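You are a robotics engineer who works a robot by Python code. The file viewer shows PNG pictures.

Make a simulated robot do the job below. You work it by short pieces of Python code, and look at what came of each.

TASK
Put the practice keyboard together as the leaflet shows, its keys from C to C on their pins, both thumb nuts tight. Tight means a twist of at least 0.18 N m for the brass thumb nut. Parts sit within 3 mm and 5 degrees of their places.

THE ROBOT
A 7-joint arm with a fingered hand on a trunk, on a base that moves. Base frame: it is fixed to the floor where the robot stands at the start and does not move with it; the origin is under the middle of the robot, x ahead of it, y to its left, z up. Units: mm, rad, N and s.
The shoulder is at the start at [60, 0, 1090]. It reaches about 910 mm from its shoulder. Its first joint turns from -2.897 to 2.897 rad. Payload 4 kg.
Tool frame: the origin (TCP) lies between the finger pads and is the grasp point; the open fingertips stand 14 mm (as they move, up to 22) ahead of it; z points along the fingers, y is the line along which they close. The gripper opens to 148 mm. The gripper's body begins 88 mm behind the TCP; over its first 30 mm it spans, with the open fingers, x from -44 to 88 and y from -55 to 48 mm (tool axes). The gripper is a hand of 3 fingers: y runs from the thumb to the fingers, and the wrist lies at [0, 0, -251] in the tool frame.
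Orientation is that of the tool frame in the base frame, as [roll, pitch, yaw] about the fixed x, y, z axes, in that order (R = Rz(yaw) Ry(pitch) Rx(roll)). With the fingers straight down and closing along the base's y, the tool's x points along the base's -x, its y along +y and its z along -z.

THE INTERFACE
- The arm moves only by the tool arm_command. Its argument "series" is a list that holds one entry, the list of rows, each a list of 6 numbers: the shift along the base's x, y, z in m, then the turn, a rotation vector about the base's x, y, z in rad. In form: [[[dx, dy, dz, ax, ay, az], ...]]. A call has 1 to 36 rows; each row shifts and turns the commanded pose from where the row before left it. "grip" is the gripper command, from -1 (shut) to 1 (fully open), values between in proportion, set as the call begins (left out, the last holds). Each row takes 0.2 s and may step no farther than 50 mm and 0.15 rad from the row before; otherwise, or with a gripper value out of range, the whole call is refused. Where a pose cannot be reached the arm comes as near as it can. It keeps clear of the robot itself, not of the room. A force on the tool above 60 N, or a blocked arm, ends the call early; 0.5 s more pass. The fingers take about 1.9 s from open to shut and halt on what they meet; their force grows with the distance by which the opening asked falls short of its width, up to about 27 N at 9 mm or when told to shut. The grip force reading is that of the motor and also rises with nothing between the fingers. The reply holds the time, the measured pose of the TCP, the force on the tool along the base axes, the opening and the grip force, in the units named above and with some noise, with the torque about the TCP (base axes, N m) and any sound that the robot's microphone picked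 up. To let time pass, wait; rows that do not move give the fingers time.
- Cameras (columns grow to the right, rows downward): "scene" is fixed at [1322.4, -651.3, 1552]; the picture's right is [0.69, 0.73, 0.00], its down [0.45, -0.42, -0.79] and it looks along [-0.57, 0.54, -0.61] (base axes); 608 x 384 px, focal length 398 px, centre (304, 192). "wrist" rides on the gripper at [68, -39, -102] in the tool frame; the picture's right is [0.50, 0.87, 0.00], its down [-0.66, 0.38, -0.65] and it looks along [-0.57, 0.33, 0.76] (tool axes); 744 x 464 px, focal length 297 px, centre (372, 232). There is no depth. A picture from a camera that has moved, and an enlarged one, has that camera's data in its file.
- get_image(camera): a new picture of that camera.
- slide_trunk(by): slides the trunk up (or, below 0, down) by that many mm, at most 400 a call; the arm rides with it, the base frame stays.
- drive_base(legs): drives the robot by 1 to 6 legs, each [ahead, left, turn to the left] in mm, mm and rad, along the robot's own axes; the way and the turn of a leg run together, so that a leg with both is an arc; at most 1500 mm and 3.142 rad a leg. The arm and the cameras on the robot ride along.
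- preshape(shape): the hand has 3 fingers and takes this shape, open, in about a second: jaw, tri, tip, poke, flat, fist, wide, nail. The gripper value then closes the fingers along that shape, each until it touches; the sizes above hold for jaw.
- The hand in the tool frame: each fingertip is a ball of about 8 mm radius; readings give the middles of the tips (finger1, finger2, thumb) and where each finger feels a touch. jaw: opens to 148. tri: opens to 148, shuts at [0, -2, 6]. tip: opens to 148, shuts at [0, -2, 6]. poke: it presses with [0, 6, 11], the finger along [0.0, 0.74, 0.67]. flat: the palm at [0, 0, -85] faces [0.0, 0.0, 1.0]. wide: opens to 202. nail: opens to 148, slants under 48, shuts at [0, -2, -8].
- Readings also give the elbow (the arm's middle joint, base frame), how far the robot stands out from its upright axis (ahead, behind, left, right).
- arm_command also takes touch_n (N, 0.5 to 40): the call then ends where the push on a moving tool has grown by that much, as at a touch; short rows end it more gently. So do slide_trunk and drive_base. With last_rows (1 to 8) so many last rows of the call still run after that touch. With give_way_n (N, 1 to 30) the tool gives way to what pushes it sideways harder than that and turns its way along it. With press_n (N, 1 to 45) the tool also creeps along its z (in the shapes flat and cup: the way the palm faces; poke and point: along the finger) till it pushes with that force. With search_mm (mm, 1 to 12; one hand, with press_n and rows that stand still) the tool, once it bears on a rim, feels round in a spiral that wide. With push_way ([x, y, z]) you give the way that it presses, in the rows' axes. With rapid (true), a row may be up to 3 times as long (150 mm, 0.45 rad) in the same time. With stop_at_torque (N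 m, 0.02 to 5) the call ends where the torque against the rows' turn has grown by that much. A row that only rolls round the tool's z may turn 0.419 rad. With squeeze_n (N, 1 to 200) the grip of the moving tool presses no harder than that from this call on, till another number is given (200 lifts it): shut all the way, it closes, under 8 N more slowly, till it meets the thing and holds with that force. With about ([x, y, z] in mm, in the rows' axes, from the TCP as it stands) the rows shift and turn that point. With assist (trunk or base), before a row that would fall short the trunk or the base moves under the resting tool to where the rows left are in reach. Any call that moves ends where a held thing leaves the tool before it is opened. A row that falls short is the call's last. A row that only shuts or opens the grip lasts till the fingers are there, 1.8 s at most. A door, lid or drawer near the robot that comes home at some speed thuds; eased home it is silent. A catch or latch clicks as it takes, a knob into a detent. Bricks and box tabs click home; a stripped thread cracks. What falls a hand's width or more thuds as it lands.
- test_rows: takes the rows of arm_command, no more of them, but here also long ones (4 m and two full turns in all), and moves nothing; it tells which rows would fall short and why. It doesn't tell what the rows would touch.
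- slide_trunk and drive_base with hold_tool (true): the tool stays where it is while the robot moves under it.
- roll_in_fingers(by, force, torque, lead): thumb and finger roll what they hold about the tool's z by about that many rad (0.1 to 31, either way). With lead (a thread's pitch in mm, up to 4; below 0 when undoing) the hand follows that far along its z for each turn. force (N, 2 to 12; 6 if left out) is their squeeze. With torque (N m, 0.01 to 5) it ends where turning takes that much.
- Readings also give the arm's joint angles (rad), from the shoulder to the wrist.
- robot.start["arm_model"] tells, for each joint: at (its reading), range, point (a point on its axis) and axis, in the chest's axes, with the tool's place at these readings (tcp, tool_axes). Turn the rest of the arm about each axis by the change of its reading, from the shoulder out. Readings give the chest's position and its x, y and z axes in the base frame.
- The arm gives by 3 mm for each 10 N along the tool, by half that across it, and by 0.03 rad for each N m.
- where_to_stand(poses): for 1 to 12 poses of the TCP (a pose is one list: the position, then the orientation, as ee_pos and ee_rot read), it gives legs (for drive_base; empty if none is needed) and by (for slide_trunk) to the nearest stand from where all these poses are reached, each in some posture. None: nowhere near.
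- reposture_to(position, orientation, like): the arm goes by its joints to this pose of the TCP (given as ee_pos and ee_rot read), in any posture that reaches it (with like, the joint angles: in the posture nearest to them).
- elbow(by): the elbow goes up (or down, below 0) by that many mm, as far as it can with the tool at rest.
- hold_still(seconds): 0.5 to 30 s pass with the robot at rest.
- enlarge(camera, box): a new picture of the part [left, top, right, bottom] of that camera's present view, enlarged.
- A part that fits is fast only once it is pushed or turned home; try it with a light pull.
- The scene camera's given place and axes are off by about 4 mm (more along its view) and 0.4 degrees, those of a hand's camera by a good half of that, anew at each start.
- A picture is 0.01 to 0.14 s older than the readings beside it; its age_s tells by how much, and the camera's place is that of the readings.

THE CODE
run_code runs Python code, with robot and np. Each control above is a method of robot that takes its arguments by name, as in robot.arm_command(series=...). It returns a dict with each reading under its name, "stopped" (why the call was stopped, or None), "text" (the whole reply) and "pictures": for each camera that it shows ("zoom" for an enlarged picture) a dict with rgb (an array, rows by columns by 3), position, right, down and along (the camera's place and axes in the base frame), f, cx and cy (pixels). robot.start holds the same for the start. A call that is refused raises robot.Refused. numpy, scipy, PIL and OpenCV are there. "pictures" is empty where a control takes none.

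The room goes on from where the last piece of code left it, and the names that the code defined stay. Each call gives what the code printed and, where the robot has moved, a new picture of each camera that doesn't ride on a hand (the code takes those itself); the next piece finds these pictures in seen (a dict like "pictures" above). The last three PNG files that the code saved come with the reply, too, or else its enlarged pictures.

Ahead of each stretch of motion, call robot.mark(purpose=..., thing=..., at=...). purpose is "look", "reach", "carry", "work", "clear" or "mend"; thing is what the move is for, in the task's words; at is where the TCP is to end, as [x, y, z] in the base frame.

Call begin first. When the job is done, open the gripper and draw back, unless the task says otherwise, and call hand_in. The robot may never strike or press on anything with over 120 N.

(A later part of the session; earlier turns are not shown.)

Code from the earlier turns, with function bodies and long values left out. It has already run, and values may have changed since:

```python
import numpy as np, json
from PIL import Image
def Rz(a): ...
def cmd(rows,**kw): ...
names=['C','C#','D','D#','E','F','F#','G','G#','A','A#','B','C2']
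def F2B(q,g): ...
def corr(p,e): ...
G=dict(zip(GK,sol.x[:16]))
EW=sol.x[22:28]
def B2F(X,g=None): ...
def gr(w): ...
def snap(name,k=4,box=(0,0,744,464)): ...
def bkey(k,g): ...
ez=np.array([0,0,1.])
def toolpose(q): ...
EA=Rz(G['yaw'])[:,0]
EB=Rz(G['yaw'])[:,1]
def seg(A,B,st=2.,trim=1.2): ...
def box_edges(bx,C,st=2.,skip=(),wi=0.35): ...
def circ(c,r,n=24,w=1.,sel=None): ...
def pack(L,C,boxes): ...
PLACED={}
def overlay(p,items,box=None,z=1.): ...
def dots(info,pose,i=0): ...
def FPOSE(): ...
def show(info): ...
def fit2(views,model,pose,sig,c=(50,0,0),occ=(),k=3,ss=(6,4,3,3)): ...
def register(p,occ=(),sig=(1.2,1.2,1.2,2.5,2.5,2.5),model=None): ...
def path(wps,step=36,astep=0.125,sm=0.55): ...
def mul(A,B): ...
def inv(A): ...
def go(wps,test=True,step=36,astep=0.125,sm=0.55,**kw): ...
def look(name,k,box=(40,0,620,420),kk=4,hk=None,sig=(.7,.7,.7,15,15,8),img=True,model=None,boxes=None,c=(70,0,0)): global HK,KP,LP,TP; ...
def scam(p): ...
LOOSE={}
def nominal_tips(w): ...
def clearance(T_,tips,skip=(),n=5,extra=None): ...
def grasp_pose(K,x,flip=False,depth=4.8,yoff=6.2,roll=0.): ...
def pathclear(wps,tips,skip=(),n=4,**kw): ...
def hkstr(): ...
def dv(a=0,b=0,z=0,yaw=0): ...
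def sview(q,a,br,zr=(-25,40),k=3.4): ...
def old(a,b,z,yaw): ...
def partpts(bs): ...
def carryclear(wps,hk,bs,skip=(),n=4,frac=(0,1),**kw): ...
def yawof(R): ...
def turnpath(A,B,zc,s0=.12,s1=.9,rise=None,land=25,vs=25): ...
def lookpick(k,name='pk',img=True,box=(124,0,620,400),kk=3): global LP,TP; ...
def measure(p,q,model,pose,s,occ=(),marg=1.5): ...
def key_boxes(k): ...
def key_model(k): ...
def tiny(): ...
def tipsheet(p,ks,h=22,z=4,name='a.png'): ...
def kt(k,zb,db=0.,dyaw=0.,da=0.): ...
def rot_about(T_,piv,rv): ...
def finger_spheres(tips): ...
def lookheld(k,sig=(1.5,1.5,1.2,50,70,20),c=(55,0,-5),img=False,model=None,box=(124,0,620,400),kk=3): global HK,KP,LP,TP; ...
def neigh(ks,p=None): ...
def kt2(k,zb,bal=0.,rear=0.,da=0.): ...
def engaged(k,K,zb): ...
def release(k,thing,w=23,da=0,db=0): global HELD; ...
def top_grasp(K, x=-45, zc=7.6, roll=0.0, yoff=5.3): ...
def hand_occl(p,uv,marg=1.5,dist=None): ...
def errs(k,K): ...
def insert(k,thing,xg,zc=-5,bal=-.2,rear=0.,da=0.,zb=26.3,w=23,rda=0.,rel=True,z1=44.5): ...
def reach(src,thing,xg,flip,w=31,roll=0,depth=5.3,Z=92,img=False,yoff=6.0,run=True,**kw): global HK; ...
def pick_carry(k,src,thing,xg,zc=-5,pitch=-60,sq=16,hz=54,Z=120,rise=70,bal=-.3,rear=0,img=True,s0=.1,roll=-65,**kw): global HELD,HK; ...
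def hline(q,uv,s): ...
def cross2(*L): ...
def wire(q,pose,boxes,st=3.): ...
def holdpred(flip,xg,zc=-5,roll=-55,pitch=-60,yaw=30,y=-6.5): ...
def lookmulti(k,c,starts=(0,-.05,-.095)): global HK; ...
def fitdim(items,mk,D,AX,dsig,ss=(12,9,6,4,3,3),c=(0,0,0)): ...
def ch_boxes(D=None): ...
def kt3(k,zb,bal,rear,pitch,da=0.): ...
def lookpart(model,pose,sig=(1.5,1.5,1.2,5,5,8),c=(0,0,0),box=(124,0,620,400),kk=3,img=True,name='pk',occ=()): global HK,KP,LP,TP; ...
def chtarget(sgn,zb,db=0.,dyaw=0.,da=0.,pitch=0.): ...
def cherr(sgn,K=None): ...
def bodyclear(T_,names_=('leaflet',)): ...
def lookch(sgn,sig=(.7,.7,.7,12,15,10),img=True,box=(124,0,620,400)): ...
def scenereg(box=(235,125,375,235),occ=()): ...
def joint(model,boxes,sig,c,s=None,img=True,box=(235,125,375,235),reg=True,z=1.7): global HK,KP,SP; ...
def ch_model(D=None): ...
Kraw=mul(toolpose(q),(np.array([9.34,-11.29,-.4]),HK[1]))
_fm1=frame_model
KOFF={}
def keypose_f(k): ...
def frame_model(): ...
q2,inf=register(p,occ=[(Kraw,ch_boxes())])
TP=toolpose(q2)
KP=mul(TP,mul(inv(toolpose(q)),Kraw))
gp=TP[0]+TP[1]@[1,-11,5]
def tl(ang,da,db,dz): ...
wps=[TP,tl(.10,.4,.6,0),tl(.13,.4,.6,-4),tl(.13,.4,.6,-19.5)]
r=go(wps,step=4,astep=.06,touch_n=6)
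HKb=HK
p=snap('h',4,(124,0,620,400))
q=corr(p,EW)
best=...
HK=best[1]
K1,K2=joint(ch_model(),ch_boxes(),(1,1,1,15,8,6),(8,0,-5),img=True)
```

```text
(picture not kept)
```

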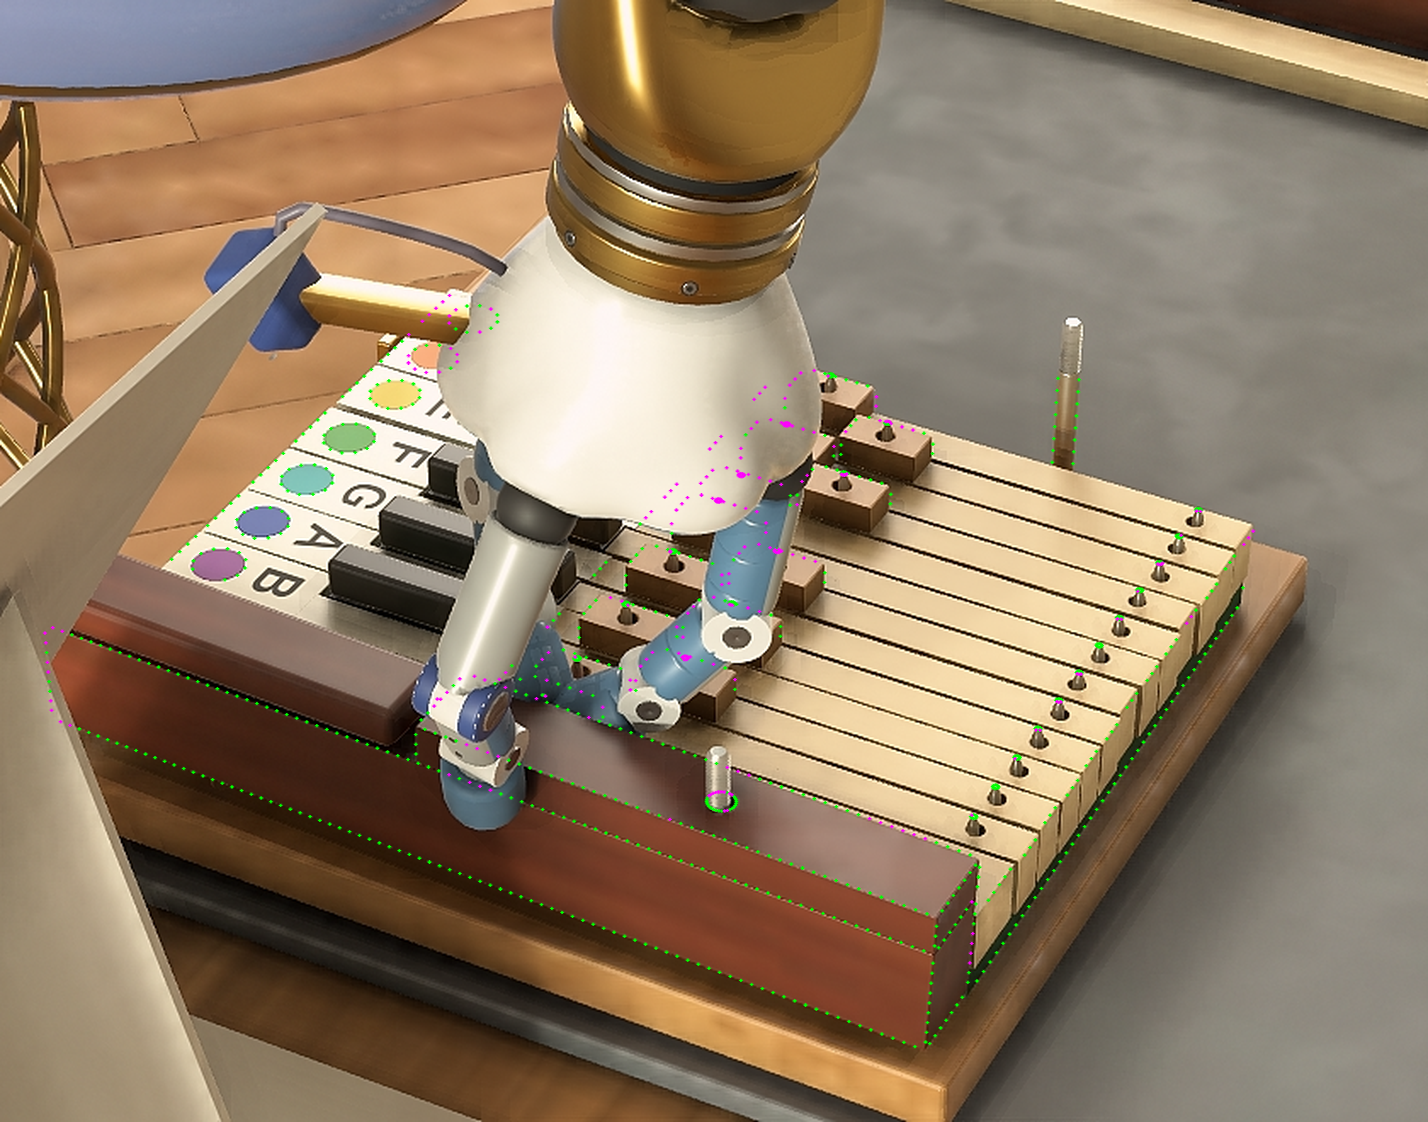

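```python
r=cmd([dv(.2,0,-3.0)],touch_n=6)
robot.mark(purpose='clear',thing='cheek',at=list(TP[0]+ez*25))
r=cmd([dv(0,-1.2,0),dv(0,-1.3,3),dv(0,0,7),dv(0,0,9),dv(0,0,9)],grip=gr(47)); HELD=None
def chcheck(sgn,name,img=True):
    global TP,LP,KP
    p=snap('chk',4,(124,0,620,400)); LP=p; K0=mul(FPOSE(),(np.array([0,sgn*G['bs'],44.]),np.eye(3)))
    PLACED[name]=[(b[0],b[1],b[2]+sgn*G['bs'],b[3]+sgn*G['bs'],b[4]+44,b[5]+44) for b in ch_boxes()]
    q2,inf=register(p); TP=toolpose(q2); print('frame',show(inf)); KP=K0
    K1,K2=joint(ch_model(),ch_boxes(),(.7,.7,2,8,10,5),(0,0,-44),img=img); cherr(sgn,K1); cherr(sgn,K2); return K2
CHR=chcheck(-1,'cheekR')
```

```text
t 254.1 pos [707.1, -118.4, 901.2] rot [-3.065, -0.193, -2.851] F [0.8, -2.3, 2.9] M [0.03, -0.03, -0.04] w 23.7 gf 19.5 stop None
t 255.5 pos [707.0, -120.8, 925.5] rot [-3.066, -0.191, -2.848] F [0.3, -0.9, -0.7] M [0.0, -0.01, 0.03] w 49.5 gf 0.1 stop None
frame x [-0.04  0.05  1.15  0.96  0.65 -1.  ] sd [0.24 0.22 0.34 1.33 1.26 0.88] n 225 med 0.83 inl 0.67
scene frame x [-0.34  0.4   0.16  0.1   0.    0.36] sd [0.24 0.51 0.4  0.68 0.66 1.45] n 608 med 0.53 inl 0.77
scene only x [ 0.26 -0.17 -1.99 -6.36 -0.3   0.2 ] sd [0.36 0.55 0.57 5.23 3.13 3.04] n 354 med 0.47 inl 0.84
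both x [ 0.57 -0.16  0.04 -5.55 -6.71 -5.66] sd [0.1  0.21 0.15 4.69 1.8  1.16] n 486 med 0.59 inl 0.79
in hand [ 4.23 -7.79 36.34] [ -60.54 -199.95  -24.91]
stud [ 0.26 -0.16 -1.97] dowel [ 0.26 -0.19 -2.02] front [-0.2  -2.03] rear [-0.15 -1.95] rot [-6.36 -0.3   0.2 ]
stud [ 0.83 -0.68 -1.5 ] dowel [ 0.83  0.13 -2.56] front [ 0.37 -2.87] rear [-1.03 -1.04] rot [-11.91  -7.03  -5.45]
at 255 s; pictures: scene, b.png
```

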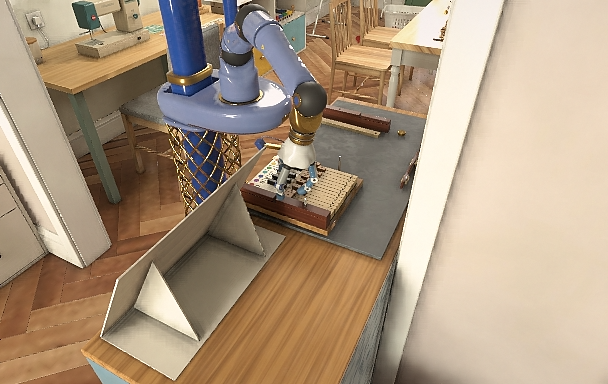

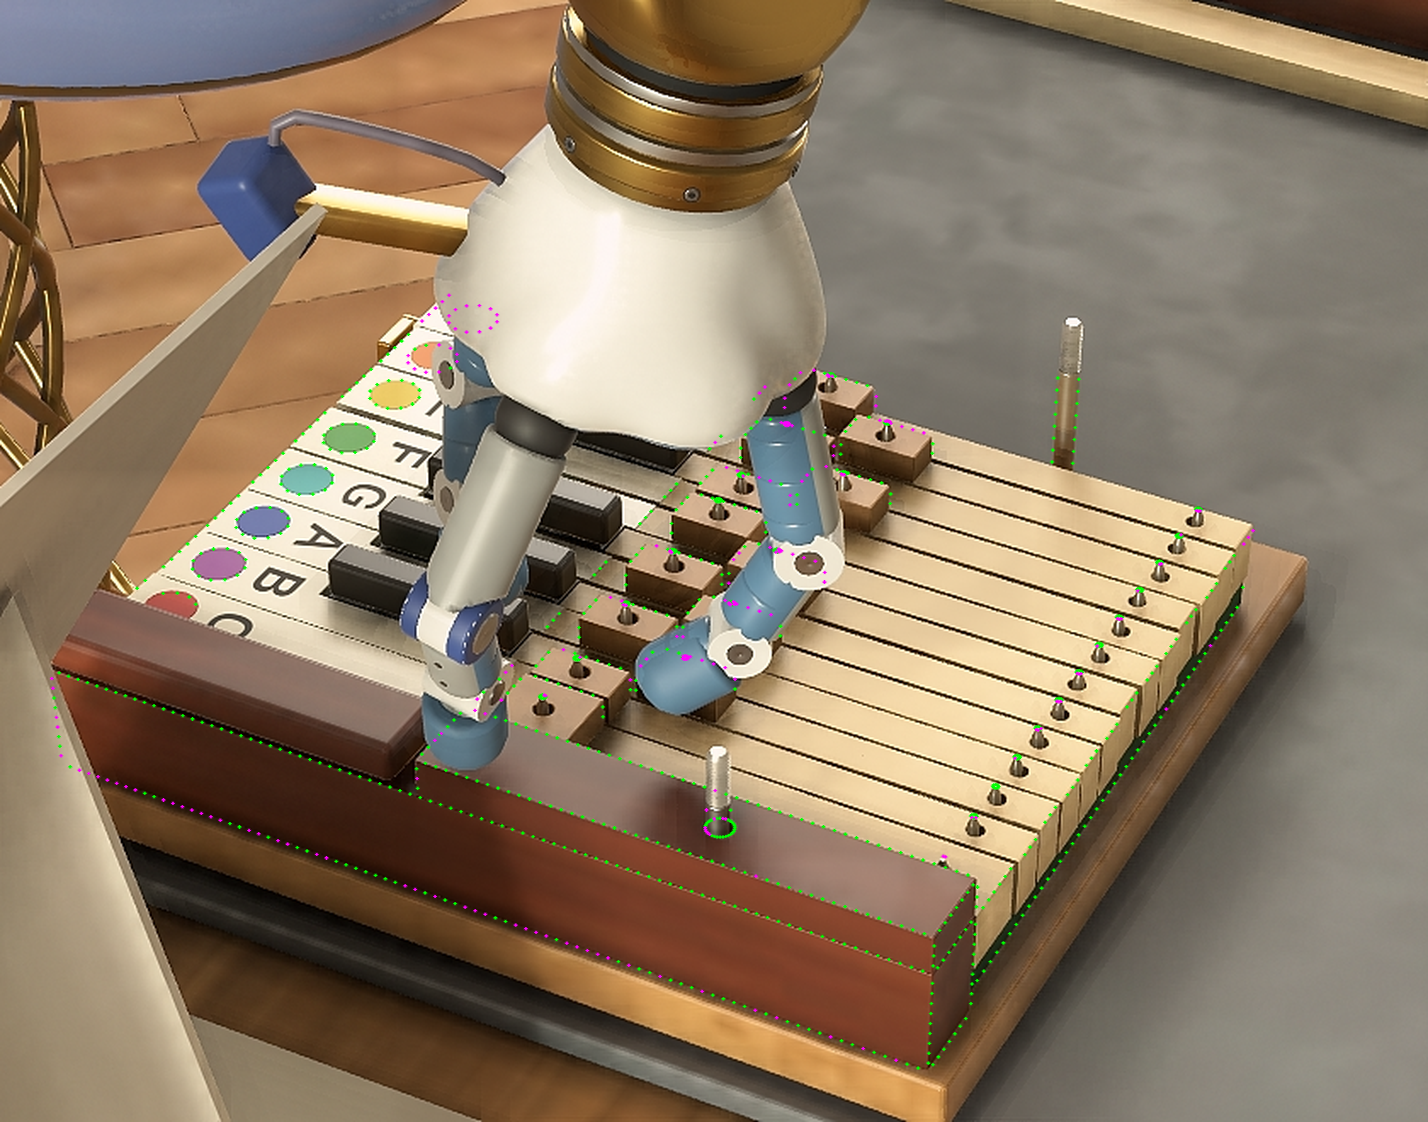

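```python
ZB=-2.0
PLACED['cheekR']=[(b[0],b[1],b[2]-G['bs'],b[3]-G['bs'],b[4]+44+ZB,b[5]+44+ZB) for b in ch_boxes()]
Tg=grasp_pose(LOOSE['ch2'][0],4.5,flip=False,depth=6.5,yoff=9,roll=3.4); print(B2F(Tg[0]),yawof(Tg[1]),Rz(G['yaw']).T@Tg[1][:,2])
wps=turnpath(TP,Tg,104,rise=12,land=36,s0=.1,s1=.9)
print(pathclear(wps,nominal_tips(49),n=5))
robot.mark(purpose='reach',thing='second cheek',at=list(Tg[0]))
r=go(wps,grip=gr(49.5) if False else None,step=44,astep=.14) if False else go(wps,step=44,astep=.14); print(r['fingertips'],r.get('touch'))
lookpart(ch_model(),LOOSE['ch2'][0],sig=(1.5,1.5,1.2,3,3,6))
```

```text
[-30.18 477.42  22.24] 0.8035821503885587 [ 0.   -0.06 -1.  ]
[('ch2/th', 2.9), ('ch2/f2', 4.9), ('ch2/f1', 6.0), ('cheekR/f2', 21.0), ('rail_/th', 22.4)]
t 259.6 pos [478.4, 411.9, 870.7] rot [-3.083, -0.003, -2.798] F [-0.4, -1.2, 0.3] M [0.01, 0.04, 0.03] w 46.9 gf 0.0 stop None
   rows 18 joints [-0.141, 0.586, 0.386, 1.946, -0.405, 0.714, -0.792]
[[26.7, 16.8, 5.7], [-27.2, 16.3, 5.9], [-0.4, -32.0, 5.1]] [None, None, [0.1, -25.0, 6.1]]
x [ 0.47  0.36 -0.59 -0.16 -1.02 -5.3 ] sd [0.05 0.08 0.19 2.94 2.64 1.35] n 102 med 0.39 inl 0.88 0.79 in hand [ -4.2  -12.44  -2.31] [-57.63  -0.67   3.21]
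at 260 s; pictures: scene, a.png
```

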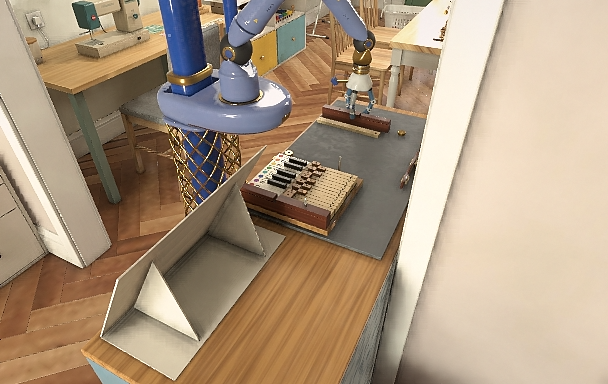

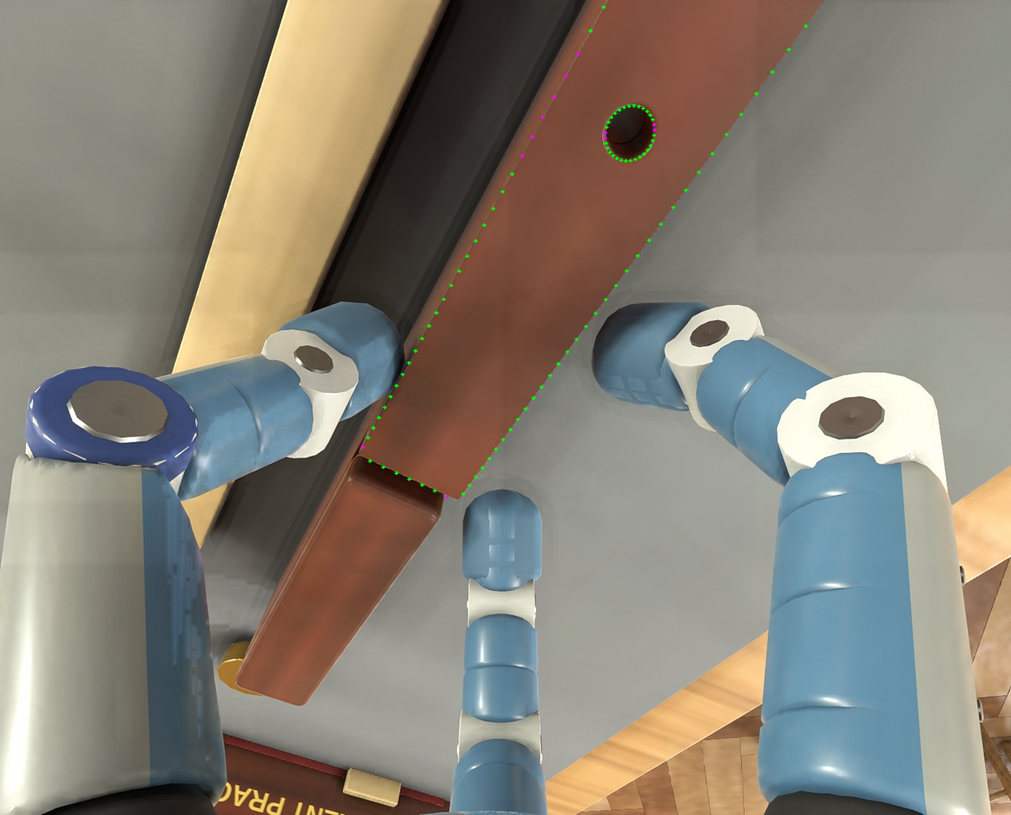

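```python
r=cmd([dv(0,-.8,2.0)]+[[0]*6]*3,grip=-1,squeeze_n=19); print(r['fingertips'],r['touch'])
HK=(HK[0]+[0,1,1.5],HK[1])
lookpart(ch_model(),None,sig=(1.5,2,1.5,10,15,25),c=(4,0,-5),img=True)
```

```text
t 260.8 pos [478.8, 410.0, 872.8] rot [-3.083, -0.003, -2.798] F [0.3, 1.2, 0.3] M [0.01, 0.03, -0.01] w 31.0 gf 0.0 stop None
[[14.6, 9.1, 6.4], [-13.8, 8.1, 6.5], [-0.4, -32.0, 5.1]] [None, [-13.0, 0.3, 6.8], None]
x [-0.26 -0.05 -0.02 -0.96  0.08  0.4 ] sd [0.08 0.1  0.21 9.01 5.84 2.08] n 104 med 0.55 inl 0.87 0.79 in hand [ -4.46 -11.39  -0.79] [-58.59  -0.76   2.81]
at 261 s; pictures: scene, a.png
```

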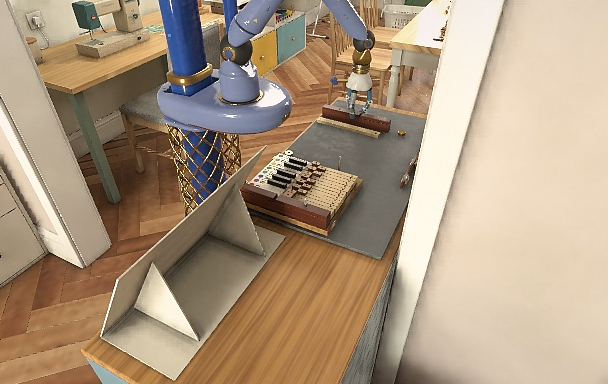

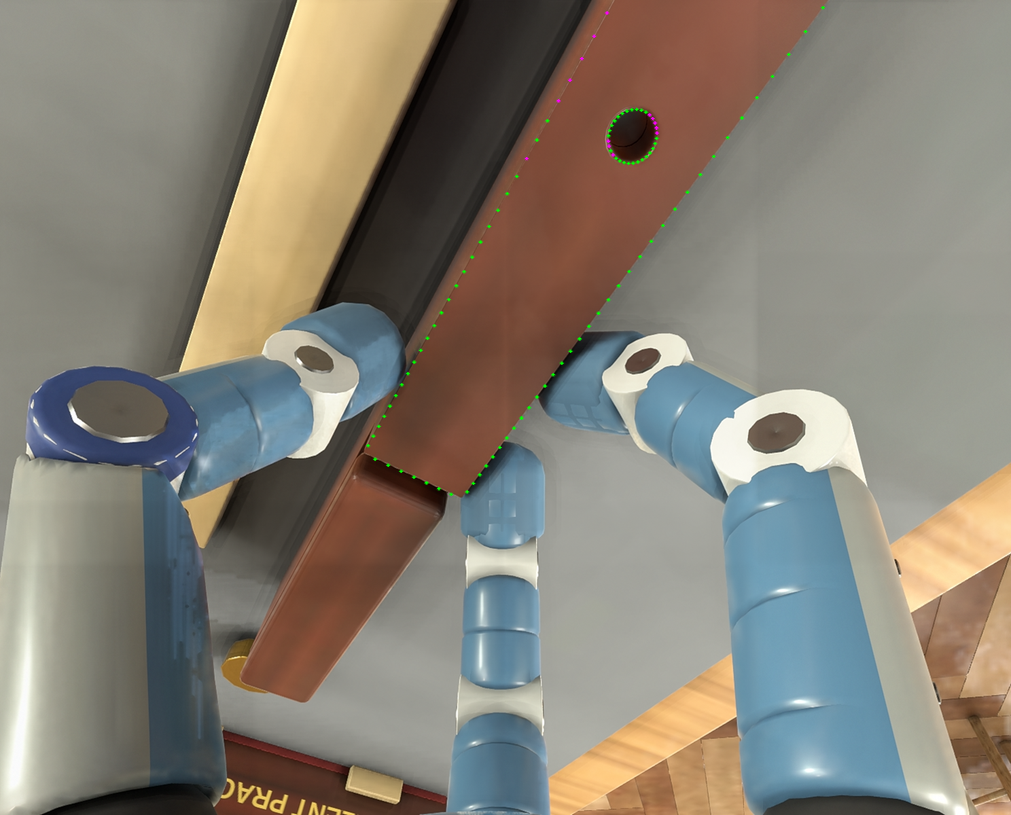

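```python
r=cmd([[0]*6]*3); print(r['fingertips'],r['touch'])
lookpart(ch_model(),None,sig=(1.5,2,1.5,10,15,25),c=(4,0,-5),img=True)
```

```text
t 261.9 pos [478.9, 409.7, 872.3] rot [-3.083, -0.003, -2.798] F [0.0, 0.0, -0.6] M [-0.01, 0.04, -0.02] w 25.6 gf 19.0 stop None
[[3.2, 4.7, 4.6], [-7.7, 5.4, 3.0], [-0.1, -29.3, 6.2]] [None, None, [0.1, -25.2, 5.3]]
x [ -1.01   1.92   0.71  -1.89  -5.88 -22.21] sd [0.08 0.11 0.21 9.05 5.58 2.19] n 91 med 0.39 inl 0.90 0.78 in hand [ -5.49 -13.46  -1.35] [-60.49   5.77  24.84]
at 262 s; pictures: scene, a.png
```

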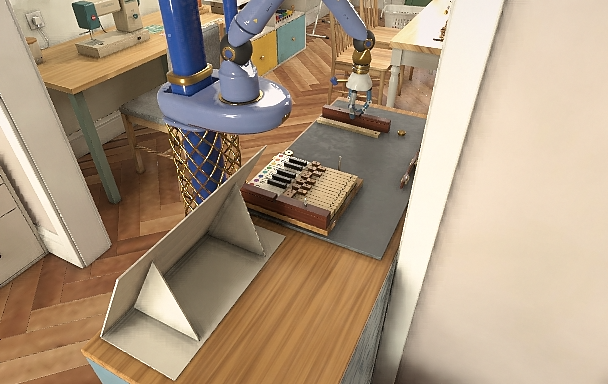

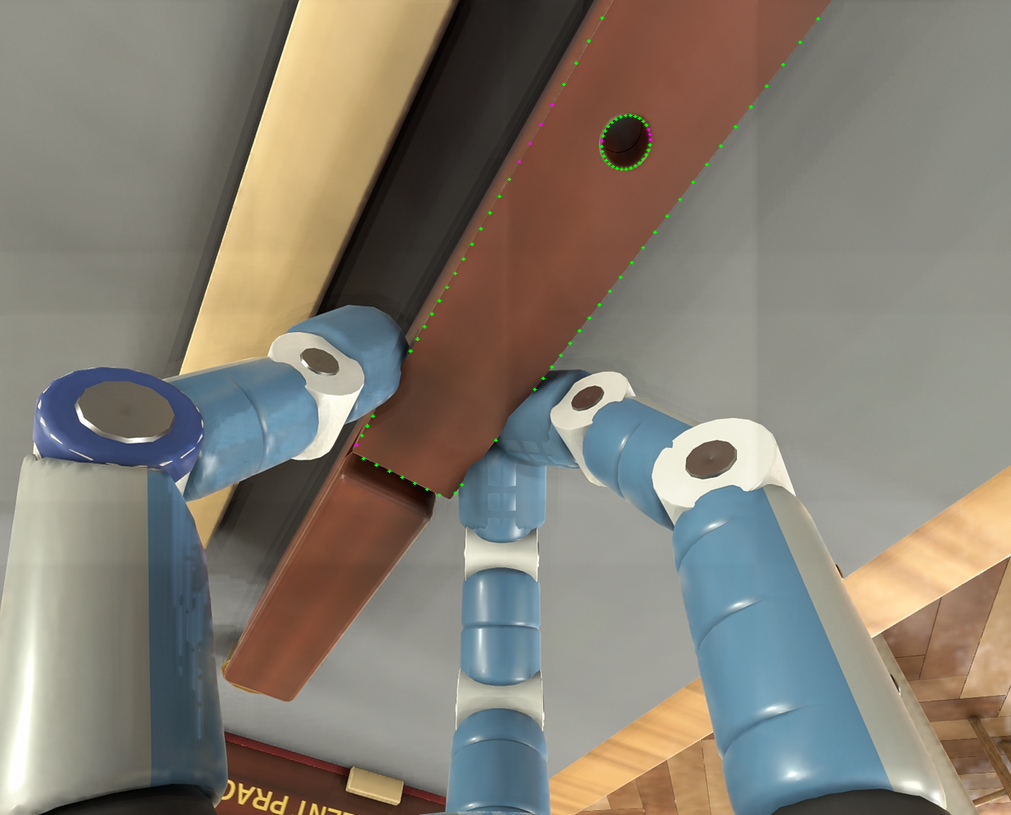

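```python
LOOSE.pop('ch2'); HELD='ch2'
HK=mul(HK,rot_about((np.zeros(3),np.eye(3)),np.array([4,0,-5.]),[0,-.02,0]))
Tg=chtarget(1,78); wps=turnpath(TP,Tg,142,s0=.08,s1=.93,land=0,rise=70)
print(yawof(TP[1]),yawof(Tg[1]),carryclear(wps,HK,ch_boxes(),n=4),robot.test_rows(series=[path(wps,36,.135)])['text'])
robot.mark(purpose='carry',thing='second cheek',at=list(chtarget(1,7)[0]))
r=go(wps,step=36,astep=.135); print(r['fingertips'])
def lookch(sgn,sig=(.7,.7,.7,12,15,10),img=True,box=(124,0,620,400)):
    look('h','ch',sig=sig,c=(4,0,-5),box=box,img=img,model=ch_model(),boxes=ch_boxes()); print(hkstr())
    if not img: tiny()
    return cherr(sgn)
lookch(1,sig=(1.2,1.2,1.0,8,30,20))
K1,K2=joint(ch_model(),ch_boxes(),(1,1,1,25,12,6),(4,0,-5),img=True,box=(255,110,395,215)); cherr(1,K1); st,dw,rot=cherr(1,K2)
```

```text
0.641442224723363 -178.56539349741828 [('stud', 14.4), ('pin C', 41.2), ('key C', 44.6), ('key C#', 45.0)] every row is in reach
fingertips at the last pose, as now bent (base frame): [[642.0, 55.0, 966.0], [632.0, 51.0, 968.0], [627.0, 87.0, 967.0]]
t 267.9 pos [638.5, 57.3, 970.3] rot [-3.081, 0.025, 0.358] F [0.7, -0.2, -1.9] M [0.0, -0.02, -0.01] w 25.2 gf 18.6 stop None
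   rows 28 joints [0.295, 0.515, -0.262, 1.648, 0.192, 1.056, 0.925]
[[2.3, 5.4, 4.6], [-7.7, 5.4, 3.0], [-0.1, -29.3, 6.2]]
part  x [ -0.17  -0.35  -0.19   1.45  -1.35 -11.22] sd [0.07 0.08 0.15 7.21 4.09 1.68] n 92 med 0.24 inl 0.89 0.86
frame x [-0.22  0.81  0.1  -0.07  0.61 -1.62] sd [0.32 0.36 0.31 1.83 1.29 0.98] n 205 med 0.69 inl 0.77 0.62
in hand [ -5.78 -13.13  -1.09] [-59.16  27.46  35.4 ]
stud [-0.57 -3.1  78.75] dowel [-0.56 -1.54 78.63] front [-1.07 78.59] rear [-3.77 78.8 ] rot [  0.31  -0.53 -10.33]
scene frame x [-0.28  0.58  0.24  0.13 -0.03  1.83] sd [0.25 0.51 0.41 0.67 0.66 1.46] n 629 med 0.56 inl 0.83
scene only x [ 0.04  0.64  0.1   6.31  4.61 -2.2 ] sd [0.32 0.72 0.48 7.32 2.32 3.21] n 348 med 0.16 inl 0.93
both x [-0.08 -0.19  0.11 -0.51 -2.28 -3.06] sd [0.03 0.09 0.1  5.79 1.29 1.39] n 437 med 0.33 inl 0.86
in hand [ -5.8  -13.59  -1.28] [-53.26  25.38  40.65]
stud [-0.7  -2.34 78.57] dowel [-0.68 -0.45 79.14] front [ 0.11 79.32] rear [-3.16 78.32] rot [  6.64   4.05 -12.53]
stud [-0.7  -2.74 78.82] dowel [-0.67 -0.39 79.05] front [ 0.31 79.12] rear [-3.76 78.72] rot [  6.11   1.78 -15.6 ]
at 268 s; pictures: scene, a.png, b.png
```

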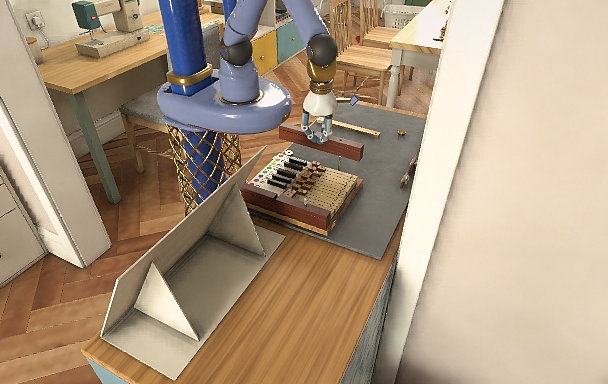

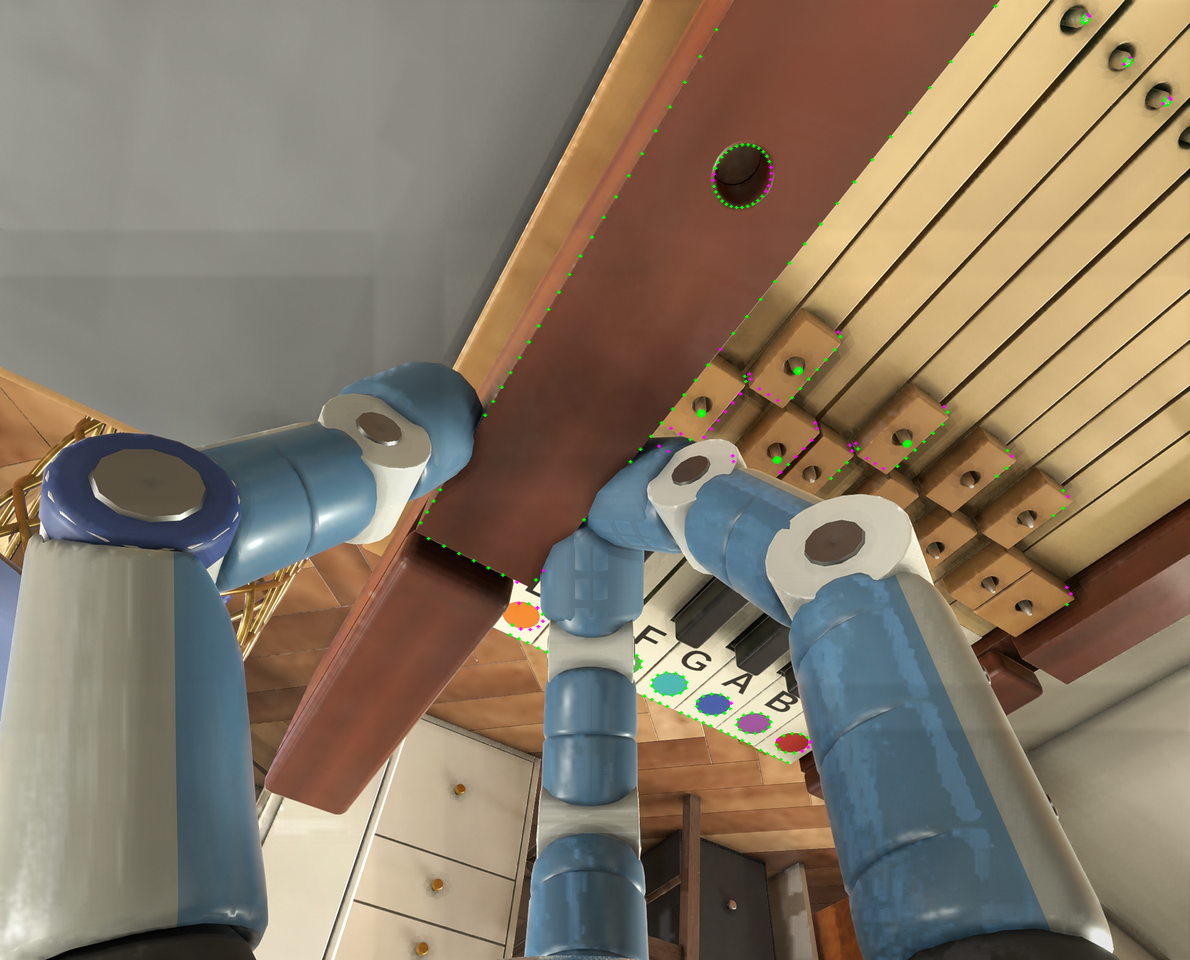

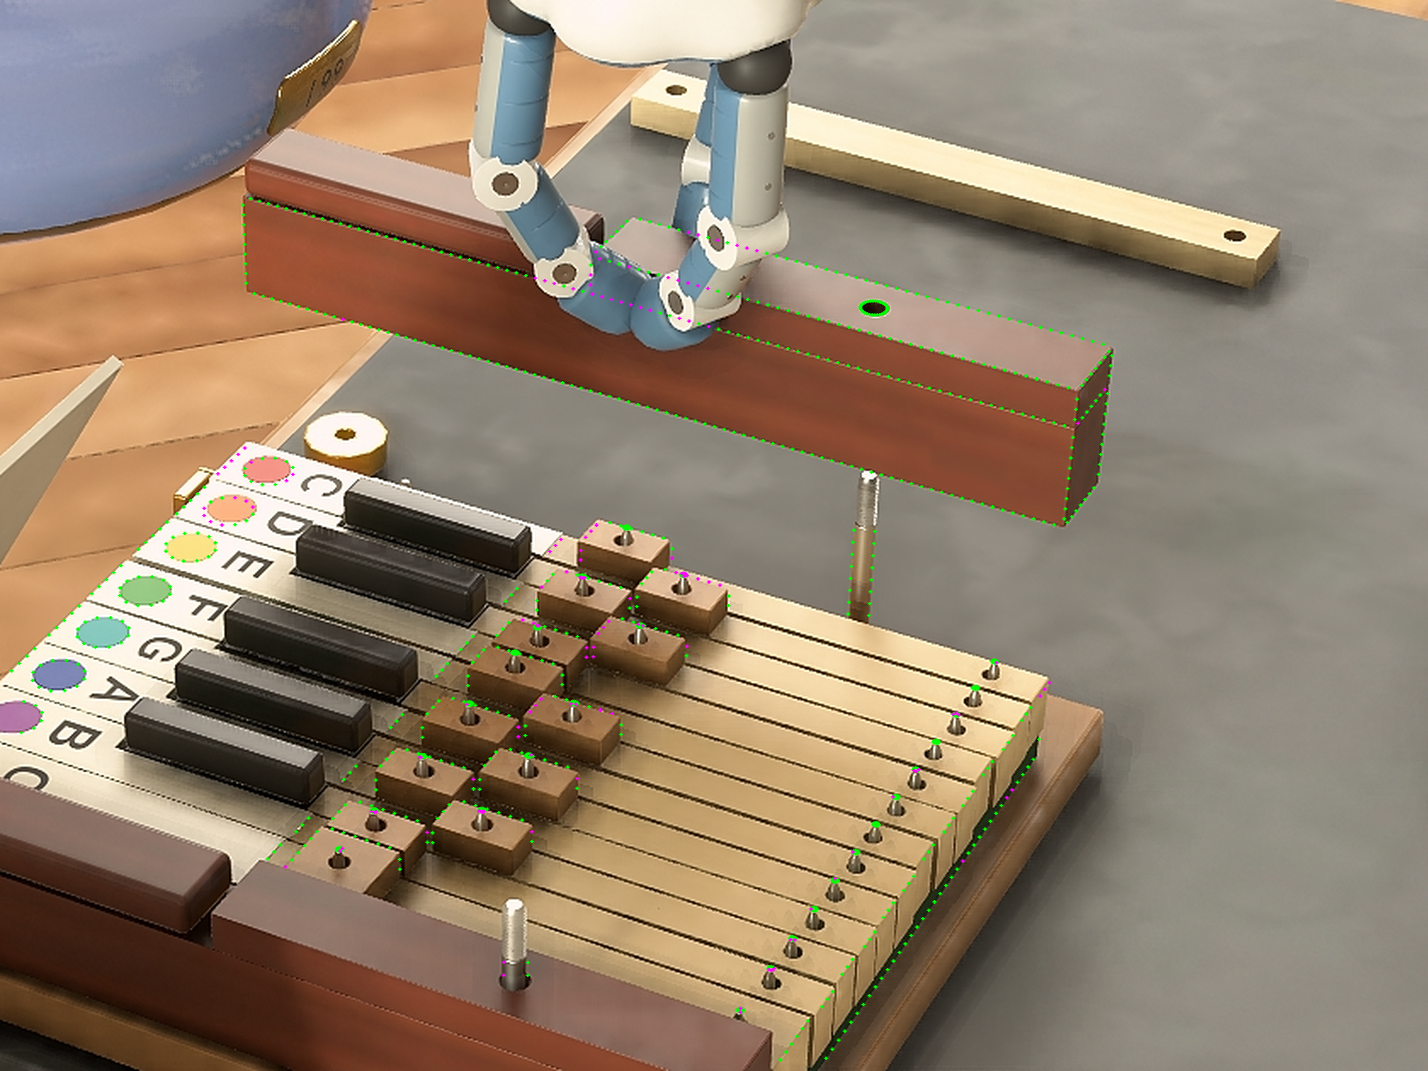

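```python
r=go([TP,chtarget(1,73,dyaw=-.002),chtarget(1,70,dyaw=-.002)],step=5,astep=.04)
lookch(1,sig=(.5,.5,.5,4,8,8),img=False)
K1,K2=joint(ch_model(),ch_boxes(),(1,1,1,15,8,6),(4,0,-5),img=False,box=(255,110,395,215)); cherr(1,K1); st,dw,rot=cherr(1,K2)
```

```text
t 268.8 pos [638.2, 61.1, 962.5] rot [-3.082, 0.026, 0.366] F [-1.0, -1.1, -0.6] M [-0.02, 0.03, 0.01] w 25.2 gf 18.8 stop None
   rows 3 joints [0.29, 0.524, -0.257, 1.665, 0.192, 1.03, 0.918]
part  x [ 0.05 -0.37 -0.19  0.13 -1.99  5.31] sd [0.06 0.08 0.14 3.86 3.33 1.54] n 92 med 0.33 inl 0.91 0.85
frame x [ 0.65  0.27  0.14  0.46 -1.1  -1.9 ] sd [0.32 0.33 0.32 1.75 1.33 1.05] n 172 med 0.65 inl 0.73 0.64
in hand [ -5.77 -13.19  -1.1 ] [-53.24  27.23  35.29]
stud [-0.36  0.85 69.45] dowel [-0.37  1.07 69.33] front [ 1.14 69.3 ] rear [ 0.76 69.5 ] rot [ 5.43 -0.58 -1.45]
scene frame x [-0.28  0.48  0.21  0.14  0.    1.06] sd [0.25 0.51 0.4  0.67 0.66 1.48] n 630 med 0.49 inl 0.81
scene only x [ 0.27  0.5  -0.16 -0.42  3.48 -3.34] sd [0.31 0.72 0.49 6.87 2.33 3.2 ] n 345 med 0.18 inl 0.92
both x [ 0.07 -0.45  0.31  2.39  1.44  1.67] sd [0.03 0.06 0.08 5.12 1.12 1.02] n 440 med 0.22 inl 0.91
in hand [ -5.4  -13.23  -1.29] [-51.15  22.4   37.07]
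stud [-0.23  1.13 69.08] dowel [-0.23  1.85 69.49] front [ 2.06 69.61] rear [ 0.82 68.9 ] rot [ 5.    2.9  -4.78]
stud [-0.21  0.88 69.3 ] dowel [-0.22  1.34 69.93] front [ 1.48 70.11] rear [ 0.68 69.03] rot [ 7.4   4.33 -3.12]
at 269 s; pictures: scene, t.png
```

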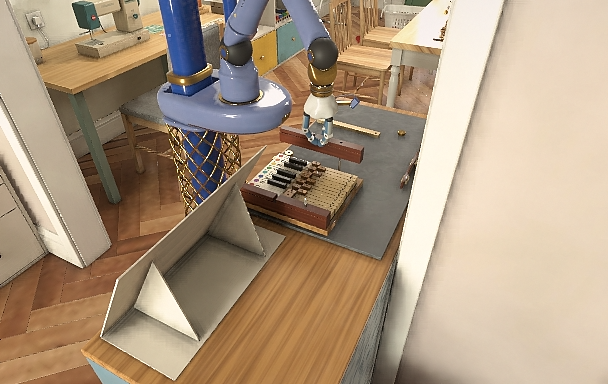

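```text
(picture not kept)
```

```python
def chtilt(sgn,zb,ang,db=0.,dyaw=0.,da=0.):
    T_=chtarget(sgn,zb,db,dyaw,da); return rot_about(T_,T_[0]+T_[1]@[-1,-13,5],EB*ang)
r=go([TP,(*chtilt(1,68,0,.25,-.001),3),(*chtilt(1,62,0,.25,-.001),4),chtilt(1,55,0,.2,-.001),chtilt(1,42,.05,.1,-.001,.2),chtilt(1,29,.11,.1,-.001,.3)],step=6,astep=.05,touch_n=6)
def relook(sgn,starts,box=(255,110,395,215),img=True):
    global HK
    HKb=HK; best=None; p=snap('h',4,(124,0,620,400)); q=corr(p,EW)
    for dp in starts:
        hk=mul(HKb,rot_about((np.zeros(3),np.eye(3)),np.array([4,0,-5.]),[0,dp,0]))
        K,ik=fit2([(p,q)],ch_model(),mul(toolpose(q),hk),(.7,.7,.7,4,20,10),c=(4,0,-5))
        if best is None or ik['sc']>best[0]: best=(ik['sc'],mul(inv(toolpose(q)),K))
    HK=best[1]; lookch(sgn,sig=(.7,.7,.7,4,15,10),img=False)
    K1,K2=joint(ch_model(),ch_boxes(),(1,1,1,15,8,6),(4,0,-5),img=img,box=box); cherr(sgn,K1); return cherr(sgn,K2)
st,dw,rot=relook(1,(-.12,-.08,-.04,0))
```

```text
t 271.2 pos [639.0, 59.1, 920.9] rot [-3.087, 0.131, 0.375] F [0.0, -0.1, -2.0] M [-0.01, -0.02, -0.01] w 25.2 gf 18.6 stop None
   rows 9 joints [0.288, 0.649, -0.236, 1.593, 0.141, 1.056, 0.969]
part  x [ 0.01  0.01  0.01 -0.3  -0.23 -0.01] sd [0.07 0.08 0.14 3.83 2.99 1.46] n 95 med 0.37 inl 0.98 0.82
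frame x [-0.2   0.48  0.48 -0.45  0.15 -1.48] sd [0.24 0.23 0.47 1.64 1.26 1.19] n 152 med 0.70 inl 0.72 0.7
in hand [ -5.89 -13.17  -1.04] [-53.38 108.72  35.32]
stud [-0.21 -0.37 28.22] dowel [-0.18 -1.22 31.34] front [-1.48 32.27] rear [ 0.   26.87] rot [-5.11 20.79  5.64]
scene frame x [-0.28  0.46  0.17  0.12  0.01 -0.05] sd [0.25 0.51 0.4  0.67 0.66 1.46] n 611 med 0.45 inl 0.82
scene only x [-0.35 -0.05 -0.41  1.41  3.48 -0.48] sd [0.3  0.71 0.51 6.95 2.49 3.27] n 348 med 0.23 inl 0.91
both x [ 0.21 -0.06  0.15 -8.26  0.19 -0.53] sd [0.04 0.06 0.08 5.12 1.09 0.96] n 441 med 0.37 inl 0.92
in hand [ -5.99 -13.09  -0.78] [-60.11 104.96  36.78]
stud [-0.71 -0.4  27.6 ] dowel [-0.67 -1.18 31.24] front [-1.41 32.34] rear [-0.06 26.03] rot [-3.72 24.28  5.14]
stud [-0.51 -0.81 27.74] dowel [-0.47 -1.51 31.41] front [-1.72 32.51] rear [-0.51 26.15] rot [-11.99  24.44   4.71]
at 271 s; pictures: scene, t.png, b.png
```

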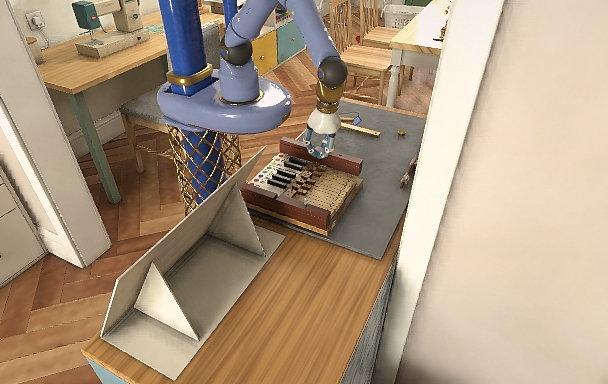

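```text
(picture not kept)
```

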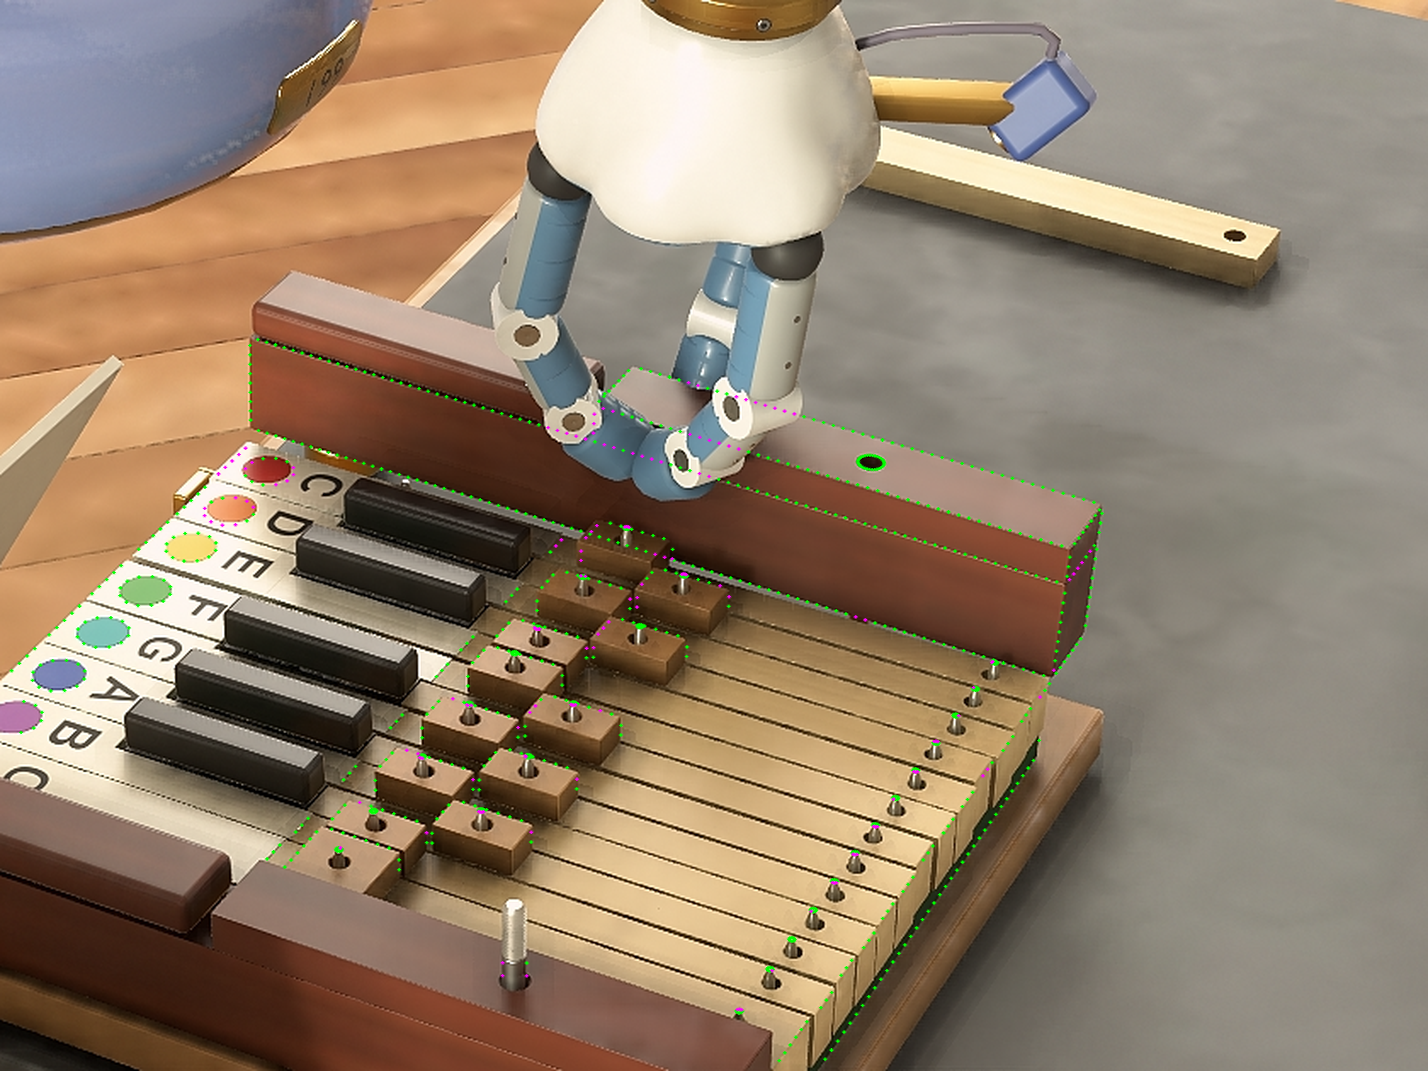

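```python
piv=F2B([65,G['bs'],40],G)
def tl(dyaw,da,db,dz):
    T_=rot_about(TP,piv,ez*dyaw); return T_[0]+EA*da+EB*db+ez*dz,T_[1]
r=go([TP,(*tl(-.005,.2,.45,-3),4),(*tl(-.005,.2,.45,-12),5),tl(-.005,.2,.45,-20.8)],step=6,astep=.06,touch_n=6); print(r['touch'])
st,dw,rot=relook(1,(-.02,0,.03),img=False)
print(clearance(TP,r['fingertips'],n=3))
```

```text
t 273.3 pos [638.8, 61.1, 901.8] rot [-3.09, 0.131, 0.368] F [-1.5, 0.3, 0.4] M [-0.04, -0.02, 0.06] w 25.2 gf 18.7 stop stopped in row 6: the force on the tool changed by as much as was asked; the commanded pose now lies on the row's line, as far along as the tool got
   rows 6 joints [0.29, 0.682, -0.232, 1.606, 0.15, 1.014, 0.972]
[None, None, [0.0, -25.0, 5.0]]
part  x [-0.    0.01 -0.    0.33  0.11 -0.28] sd [0.08 0.08 0.14 3.85 3.18 1.65] n 90 med 0.38 inl 0.90 0.68
frame x [-0.5   0.36  0.62  1.03  0.6  -1.25] sd [0.31 0.41 0.42 1.55 1.22 1.4 ] n 166 med 0.84 inl 0.67 0.67
in hand [ -6.29 -13.23  -0.74] [-59.38 110.49  39.8 ]
stud [ 0.08 -0.59  8.28] dowel [ 0.12  0.5  11.31] front [ 0.83 12.23] rear [-1.07  6.96] rot [-10.55  20.5   -7.58]
scene frame x [-0.32  0.42  0.12  0.07  0.03  0.24] sd [0.25 0.51 0.41 0.67 0.66 1.5 ] n 609 med 0.47 inl 0.79
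scene only x [-0.2  -0.02 -0.17  3.88  0.26 -4.  ] sd [0.31 0.72 0.53 8.32 2.82 3.51] n 351 med 0.57 inl 0.76
both x [ 0.13  0.07  0.03 -2.1   2.01  2.03] sd [0.04 0.07 0.09 5.79 1.29 1.08] n 438 med 0.52 inl 0.79
in hand [ -6.33 -13.27  -0.6 ] [-57.44 108.32  41.73]
stud [-0.13 -0.71  8.1 ] dowel [-0.09  0.98 11.17] front [ 1.49 12.09] rear [-1.44  6.77] rot [ -6.71  20.72 -11.62]
stud [-0.09 -0.6   8.  ] dowel [-0.04  0.79 11.38] front [ 1.21 12.39] rear [-1.2   6.54] rot [-8.78 22.75 -9.57]
[('pin C/f2', -0.7), ('key C/f1', 1.3), ('key C#/f1', 8.2)]
at 273 s; pictures: scene, t.png
```

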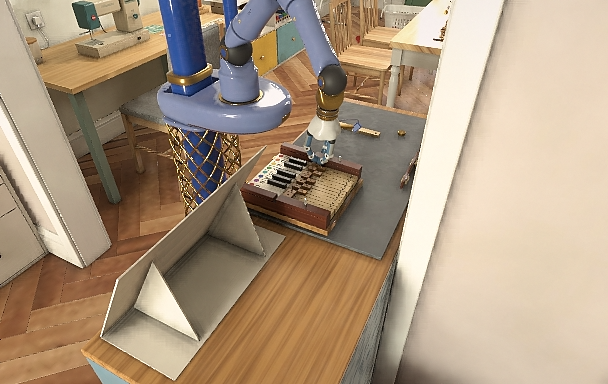

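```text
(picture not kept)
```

```python
robot.mark(purpose='clear',thing='second cheek',at=list(TP[0]+ez*30))
r=cmd([dv(0,1.6,.6),dv(0,1.7,3),dv(0,0,7),dv(0,0,9),dv(0,0,9)],grip=gr(49)); HELD=None
def chcheck(sgn,name,img=True,box=(235,115,395,235)):
    global TP,LP,KP
    p=snap('chk',4,(124,0,620,400)); LP=p; K0=mul(FPOSE(),(np.array([0,sgn*G['bs'],44.+ZB]),np.eye(3)))
    PLACED[name]=[(b[0],b[1],b[2]+sgn*G['bs'],b[3]+sgn*G['bs'],b[4]+44+ZB,b[5]+44+ZB) for b in ch_boxes()]
    q2,inf=register(p); TP=toolpose(q2); print('frame',show(inf)); KP=K0
    K1,K2=joint(ch_model(),ch_boxes(),(.7,.7,3,8,15,5),(0,0,-44),img=img,box=box,z=1.5); cherr(sgn,K1); cherr(sgn,K2); return K2
CHL=chcheck(1,'cheekL')
Image.fromarray(overlay(LP,[],None,.5)).save('a.png')
```

```text
t 274.8 pos [637.1, 64.9, 928.6] rot [-3.086, 0.129, 0.367] F [-0.2, 0.1, 0.3] M [0.03, -0.01, -0.02] w 54.0 gf 0.2 stop None
frame x [ 0.05  0.39  0.36  0.38  0.9  -0.75] sd [0.25 0.29 0.46 1.73 1.53 1.17] n 202 med 0.70 inl 0.77
scene frame x [-0.27  0.45  0.2   0.12  0.09  0.52] sd [0.24 0.5  0.4  0.67 0.65 1.41] n 647 med 0.48 inl 0.82
scene only x [-0.05 -0.26 -4.65  0.03 10.04 -1.11] sd [0.34 0.62 0.52 6.39 3.29 3.73] n 316 med 1.16 inl 0.57
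both x [-0.06 -0.32  0.01 -1.94 -0.55  0.15] sd [0.13 0.26 0.15 5.68 2.07 1.71] n 368 med 0.83 inl 0.63
in hand [-0.63 -6.26 42.14] [-53.35 121.2   33.9 ]
stud [-0.05 -0.33 -7.3 ] dowel [-0.04 -0.17 -5.79] front [-0.12 -5.34] rear [-0.41 -7.95] rot [ 0.03 10.04 -1.11]
stud [-0.11 -0.65 -7.25] dowel [-0.11 -0.5  -5.83] front [-0.46 -5.4 ] rear [-0.71 -7.87] rot [-1.91  9.49 -0.95]
at 275 s; pictures: scene, b.png, a.png
```

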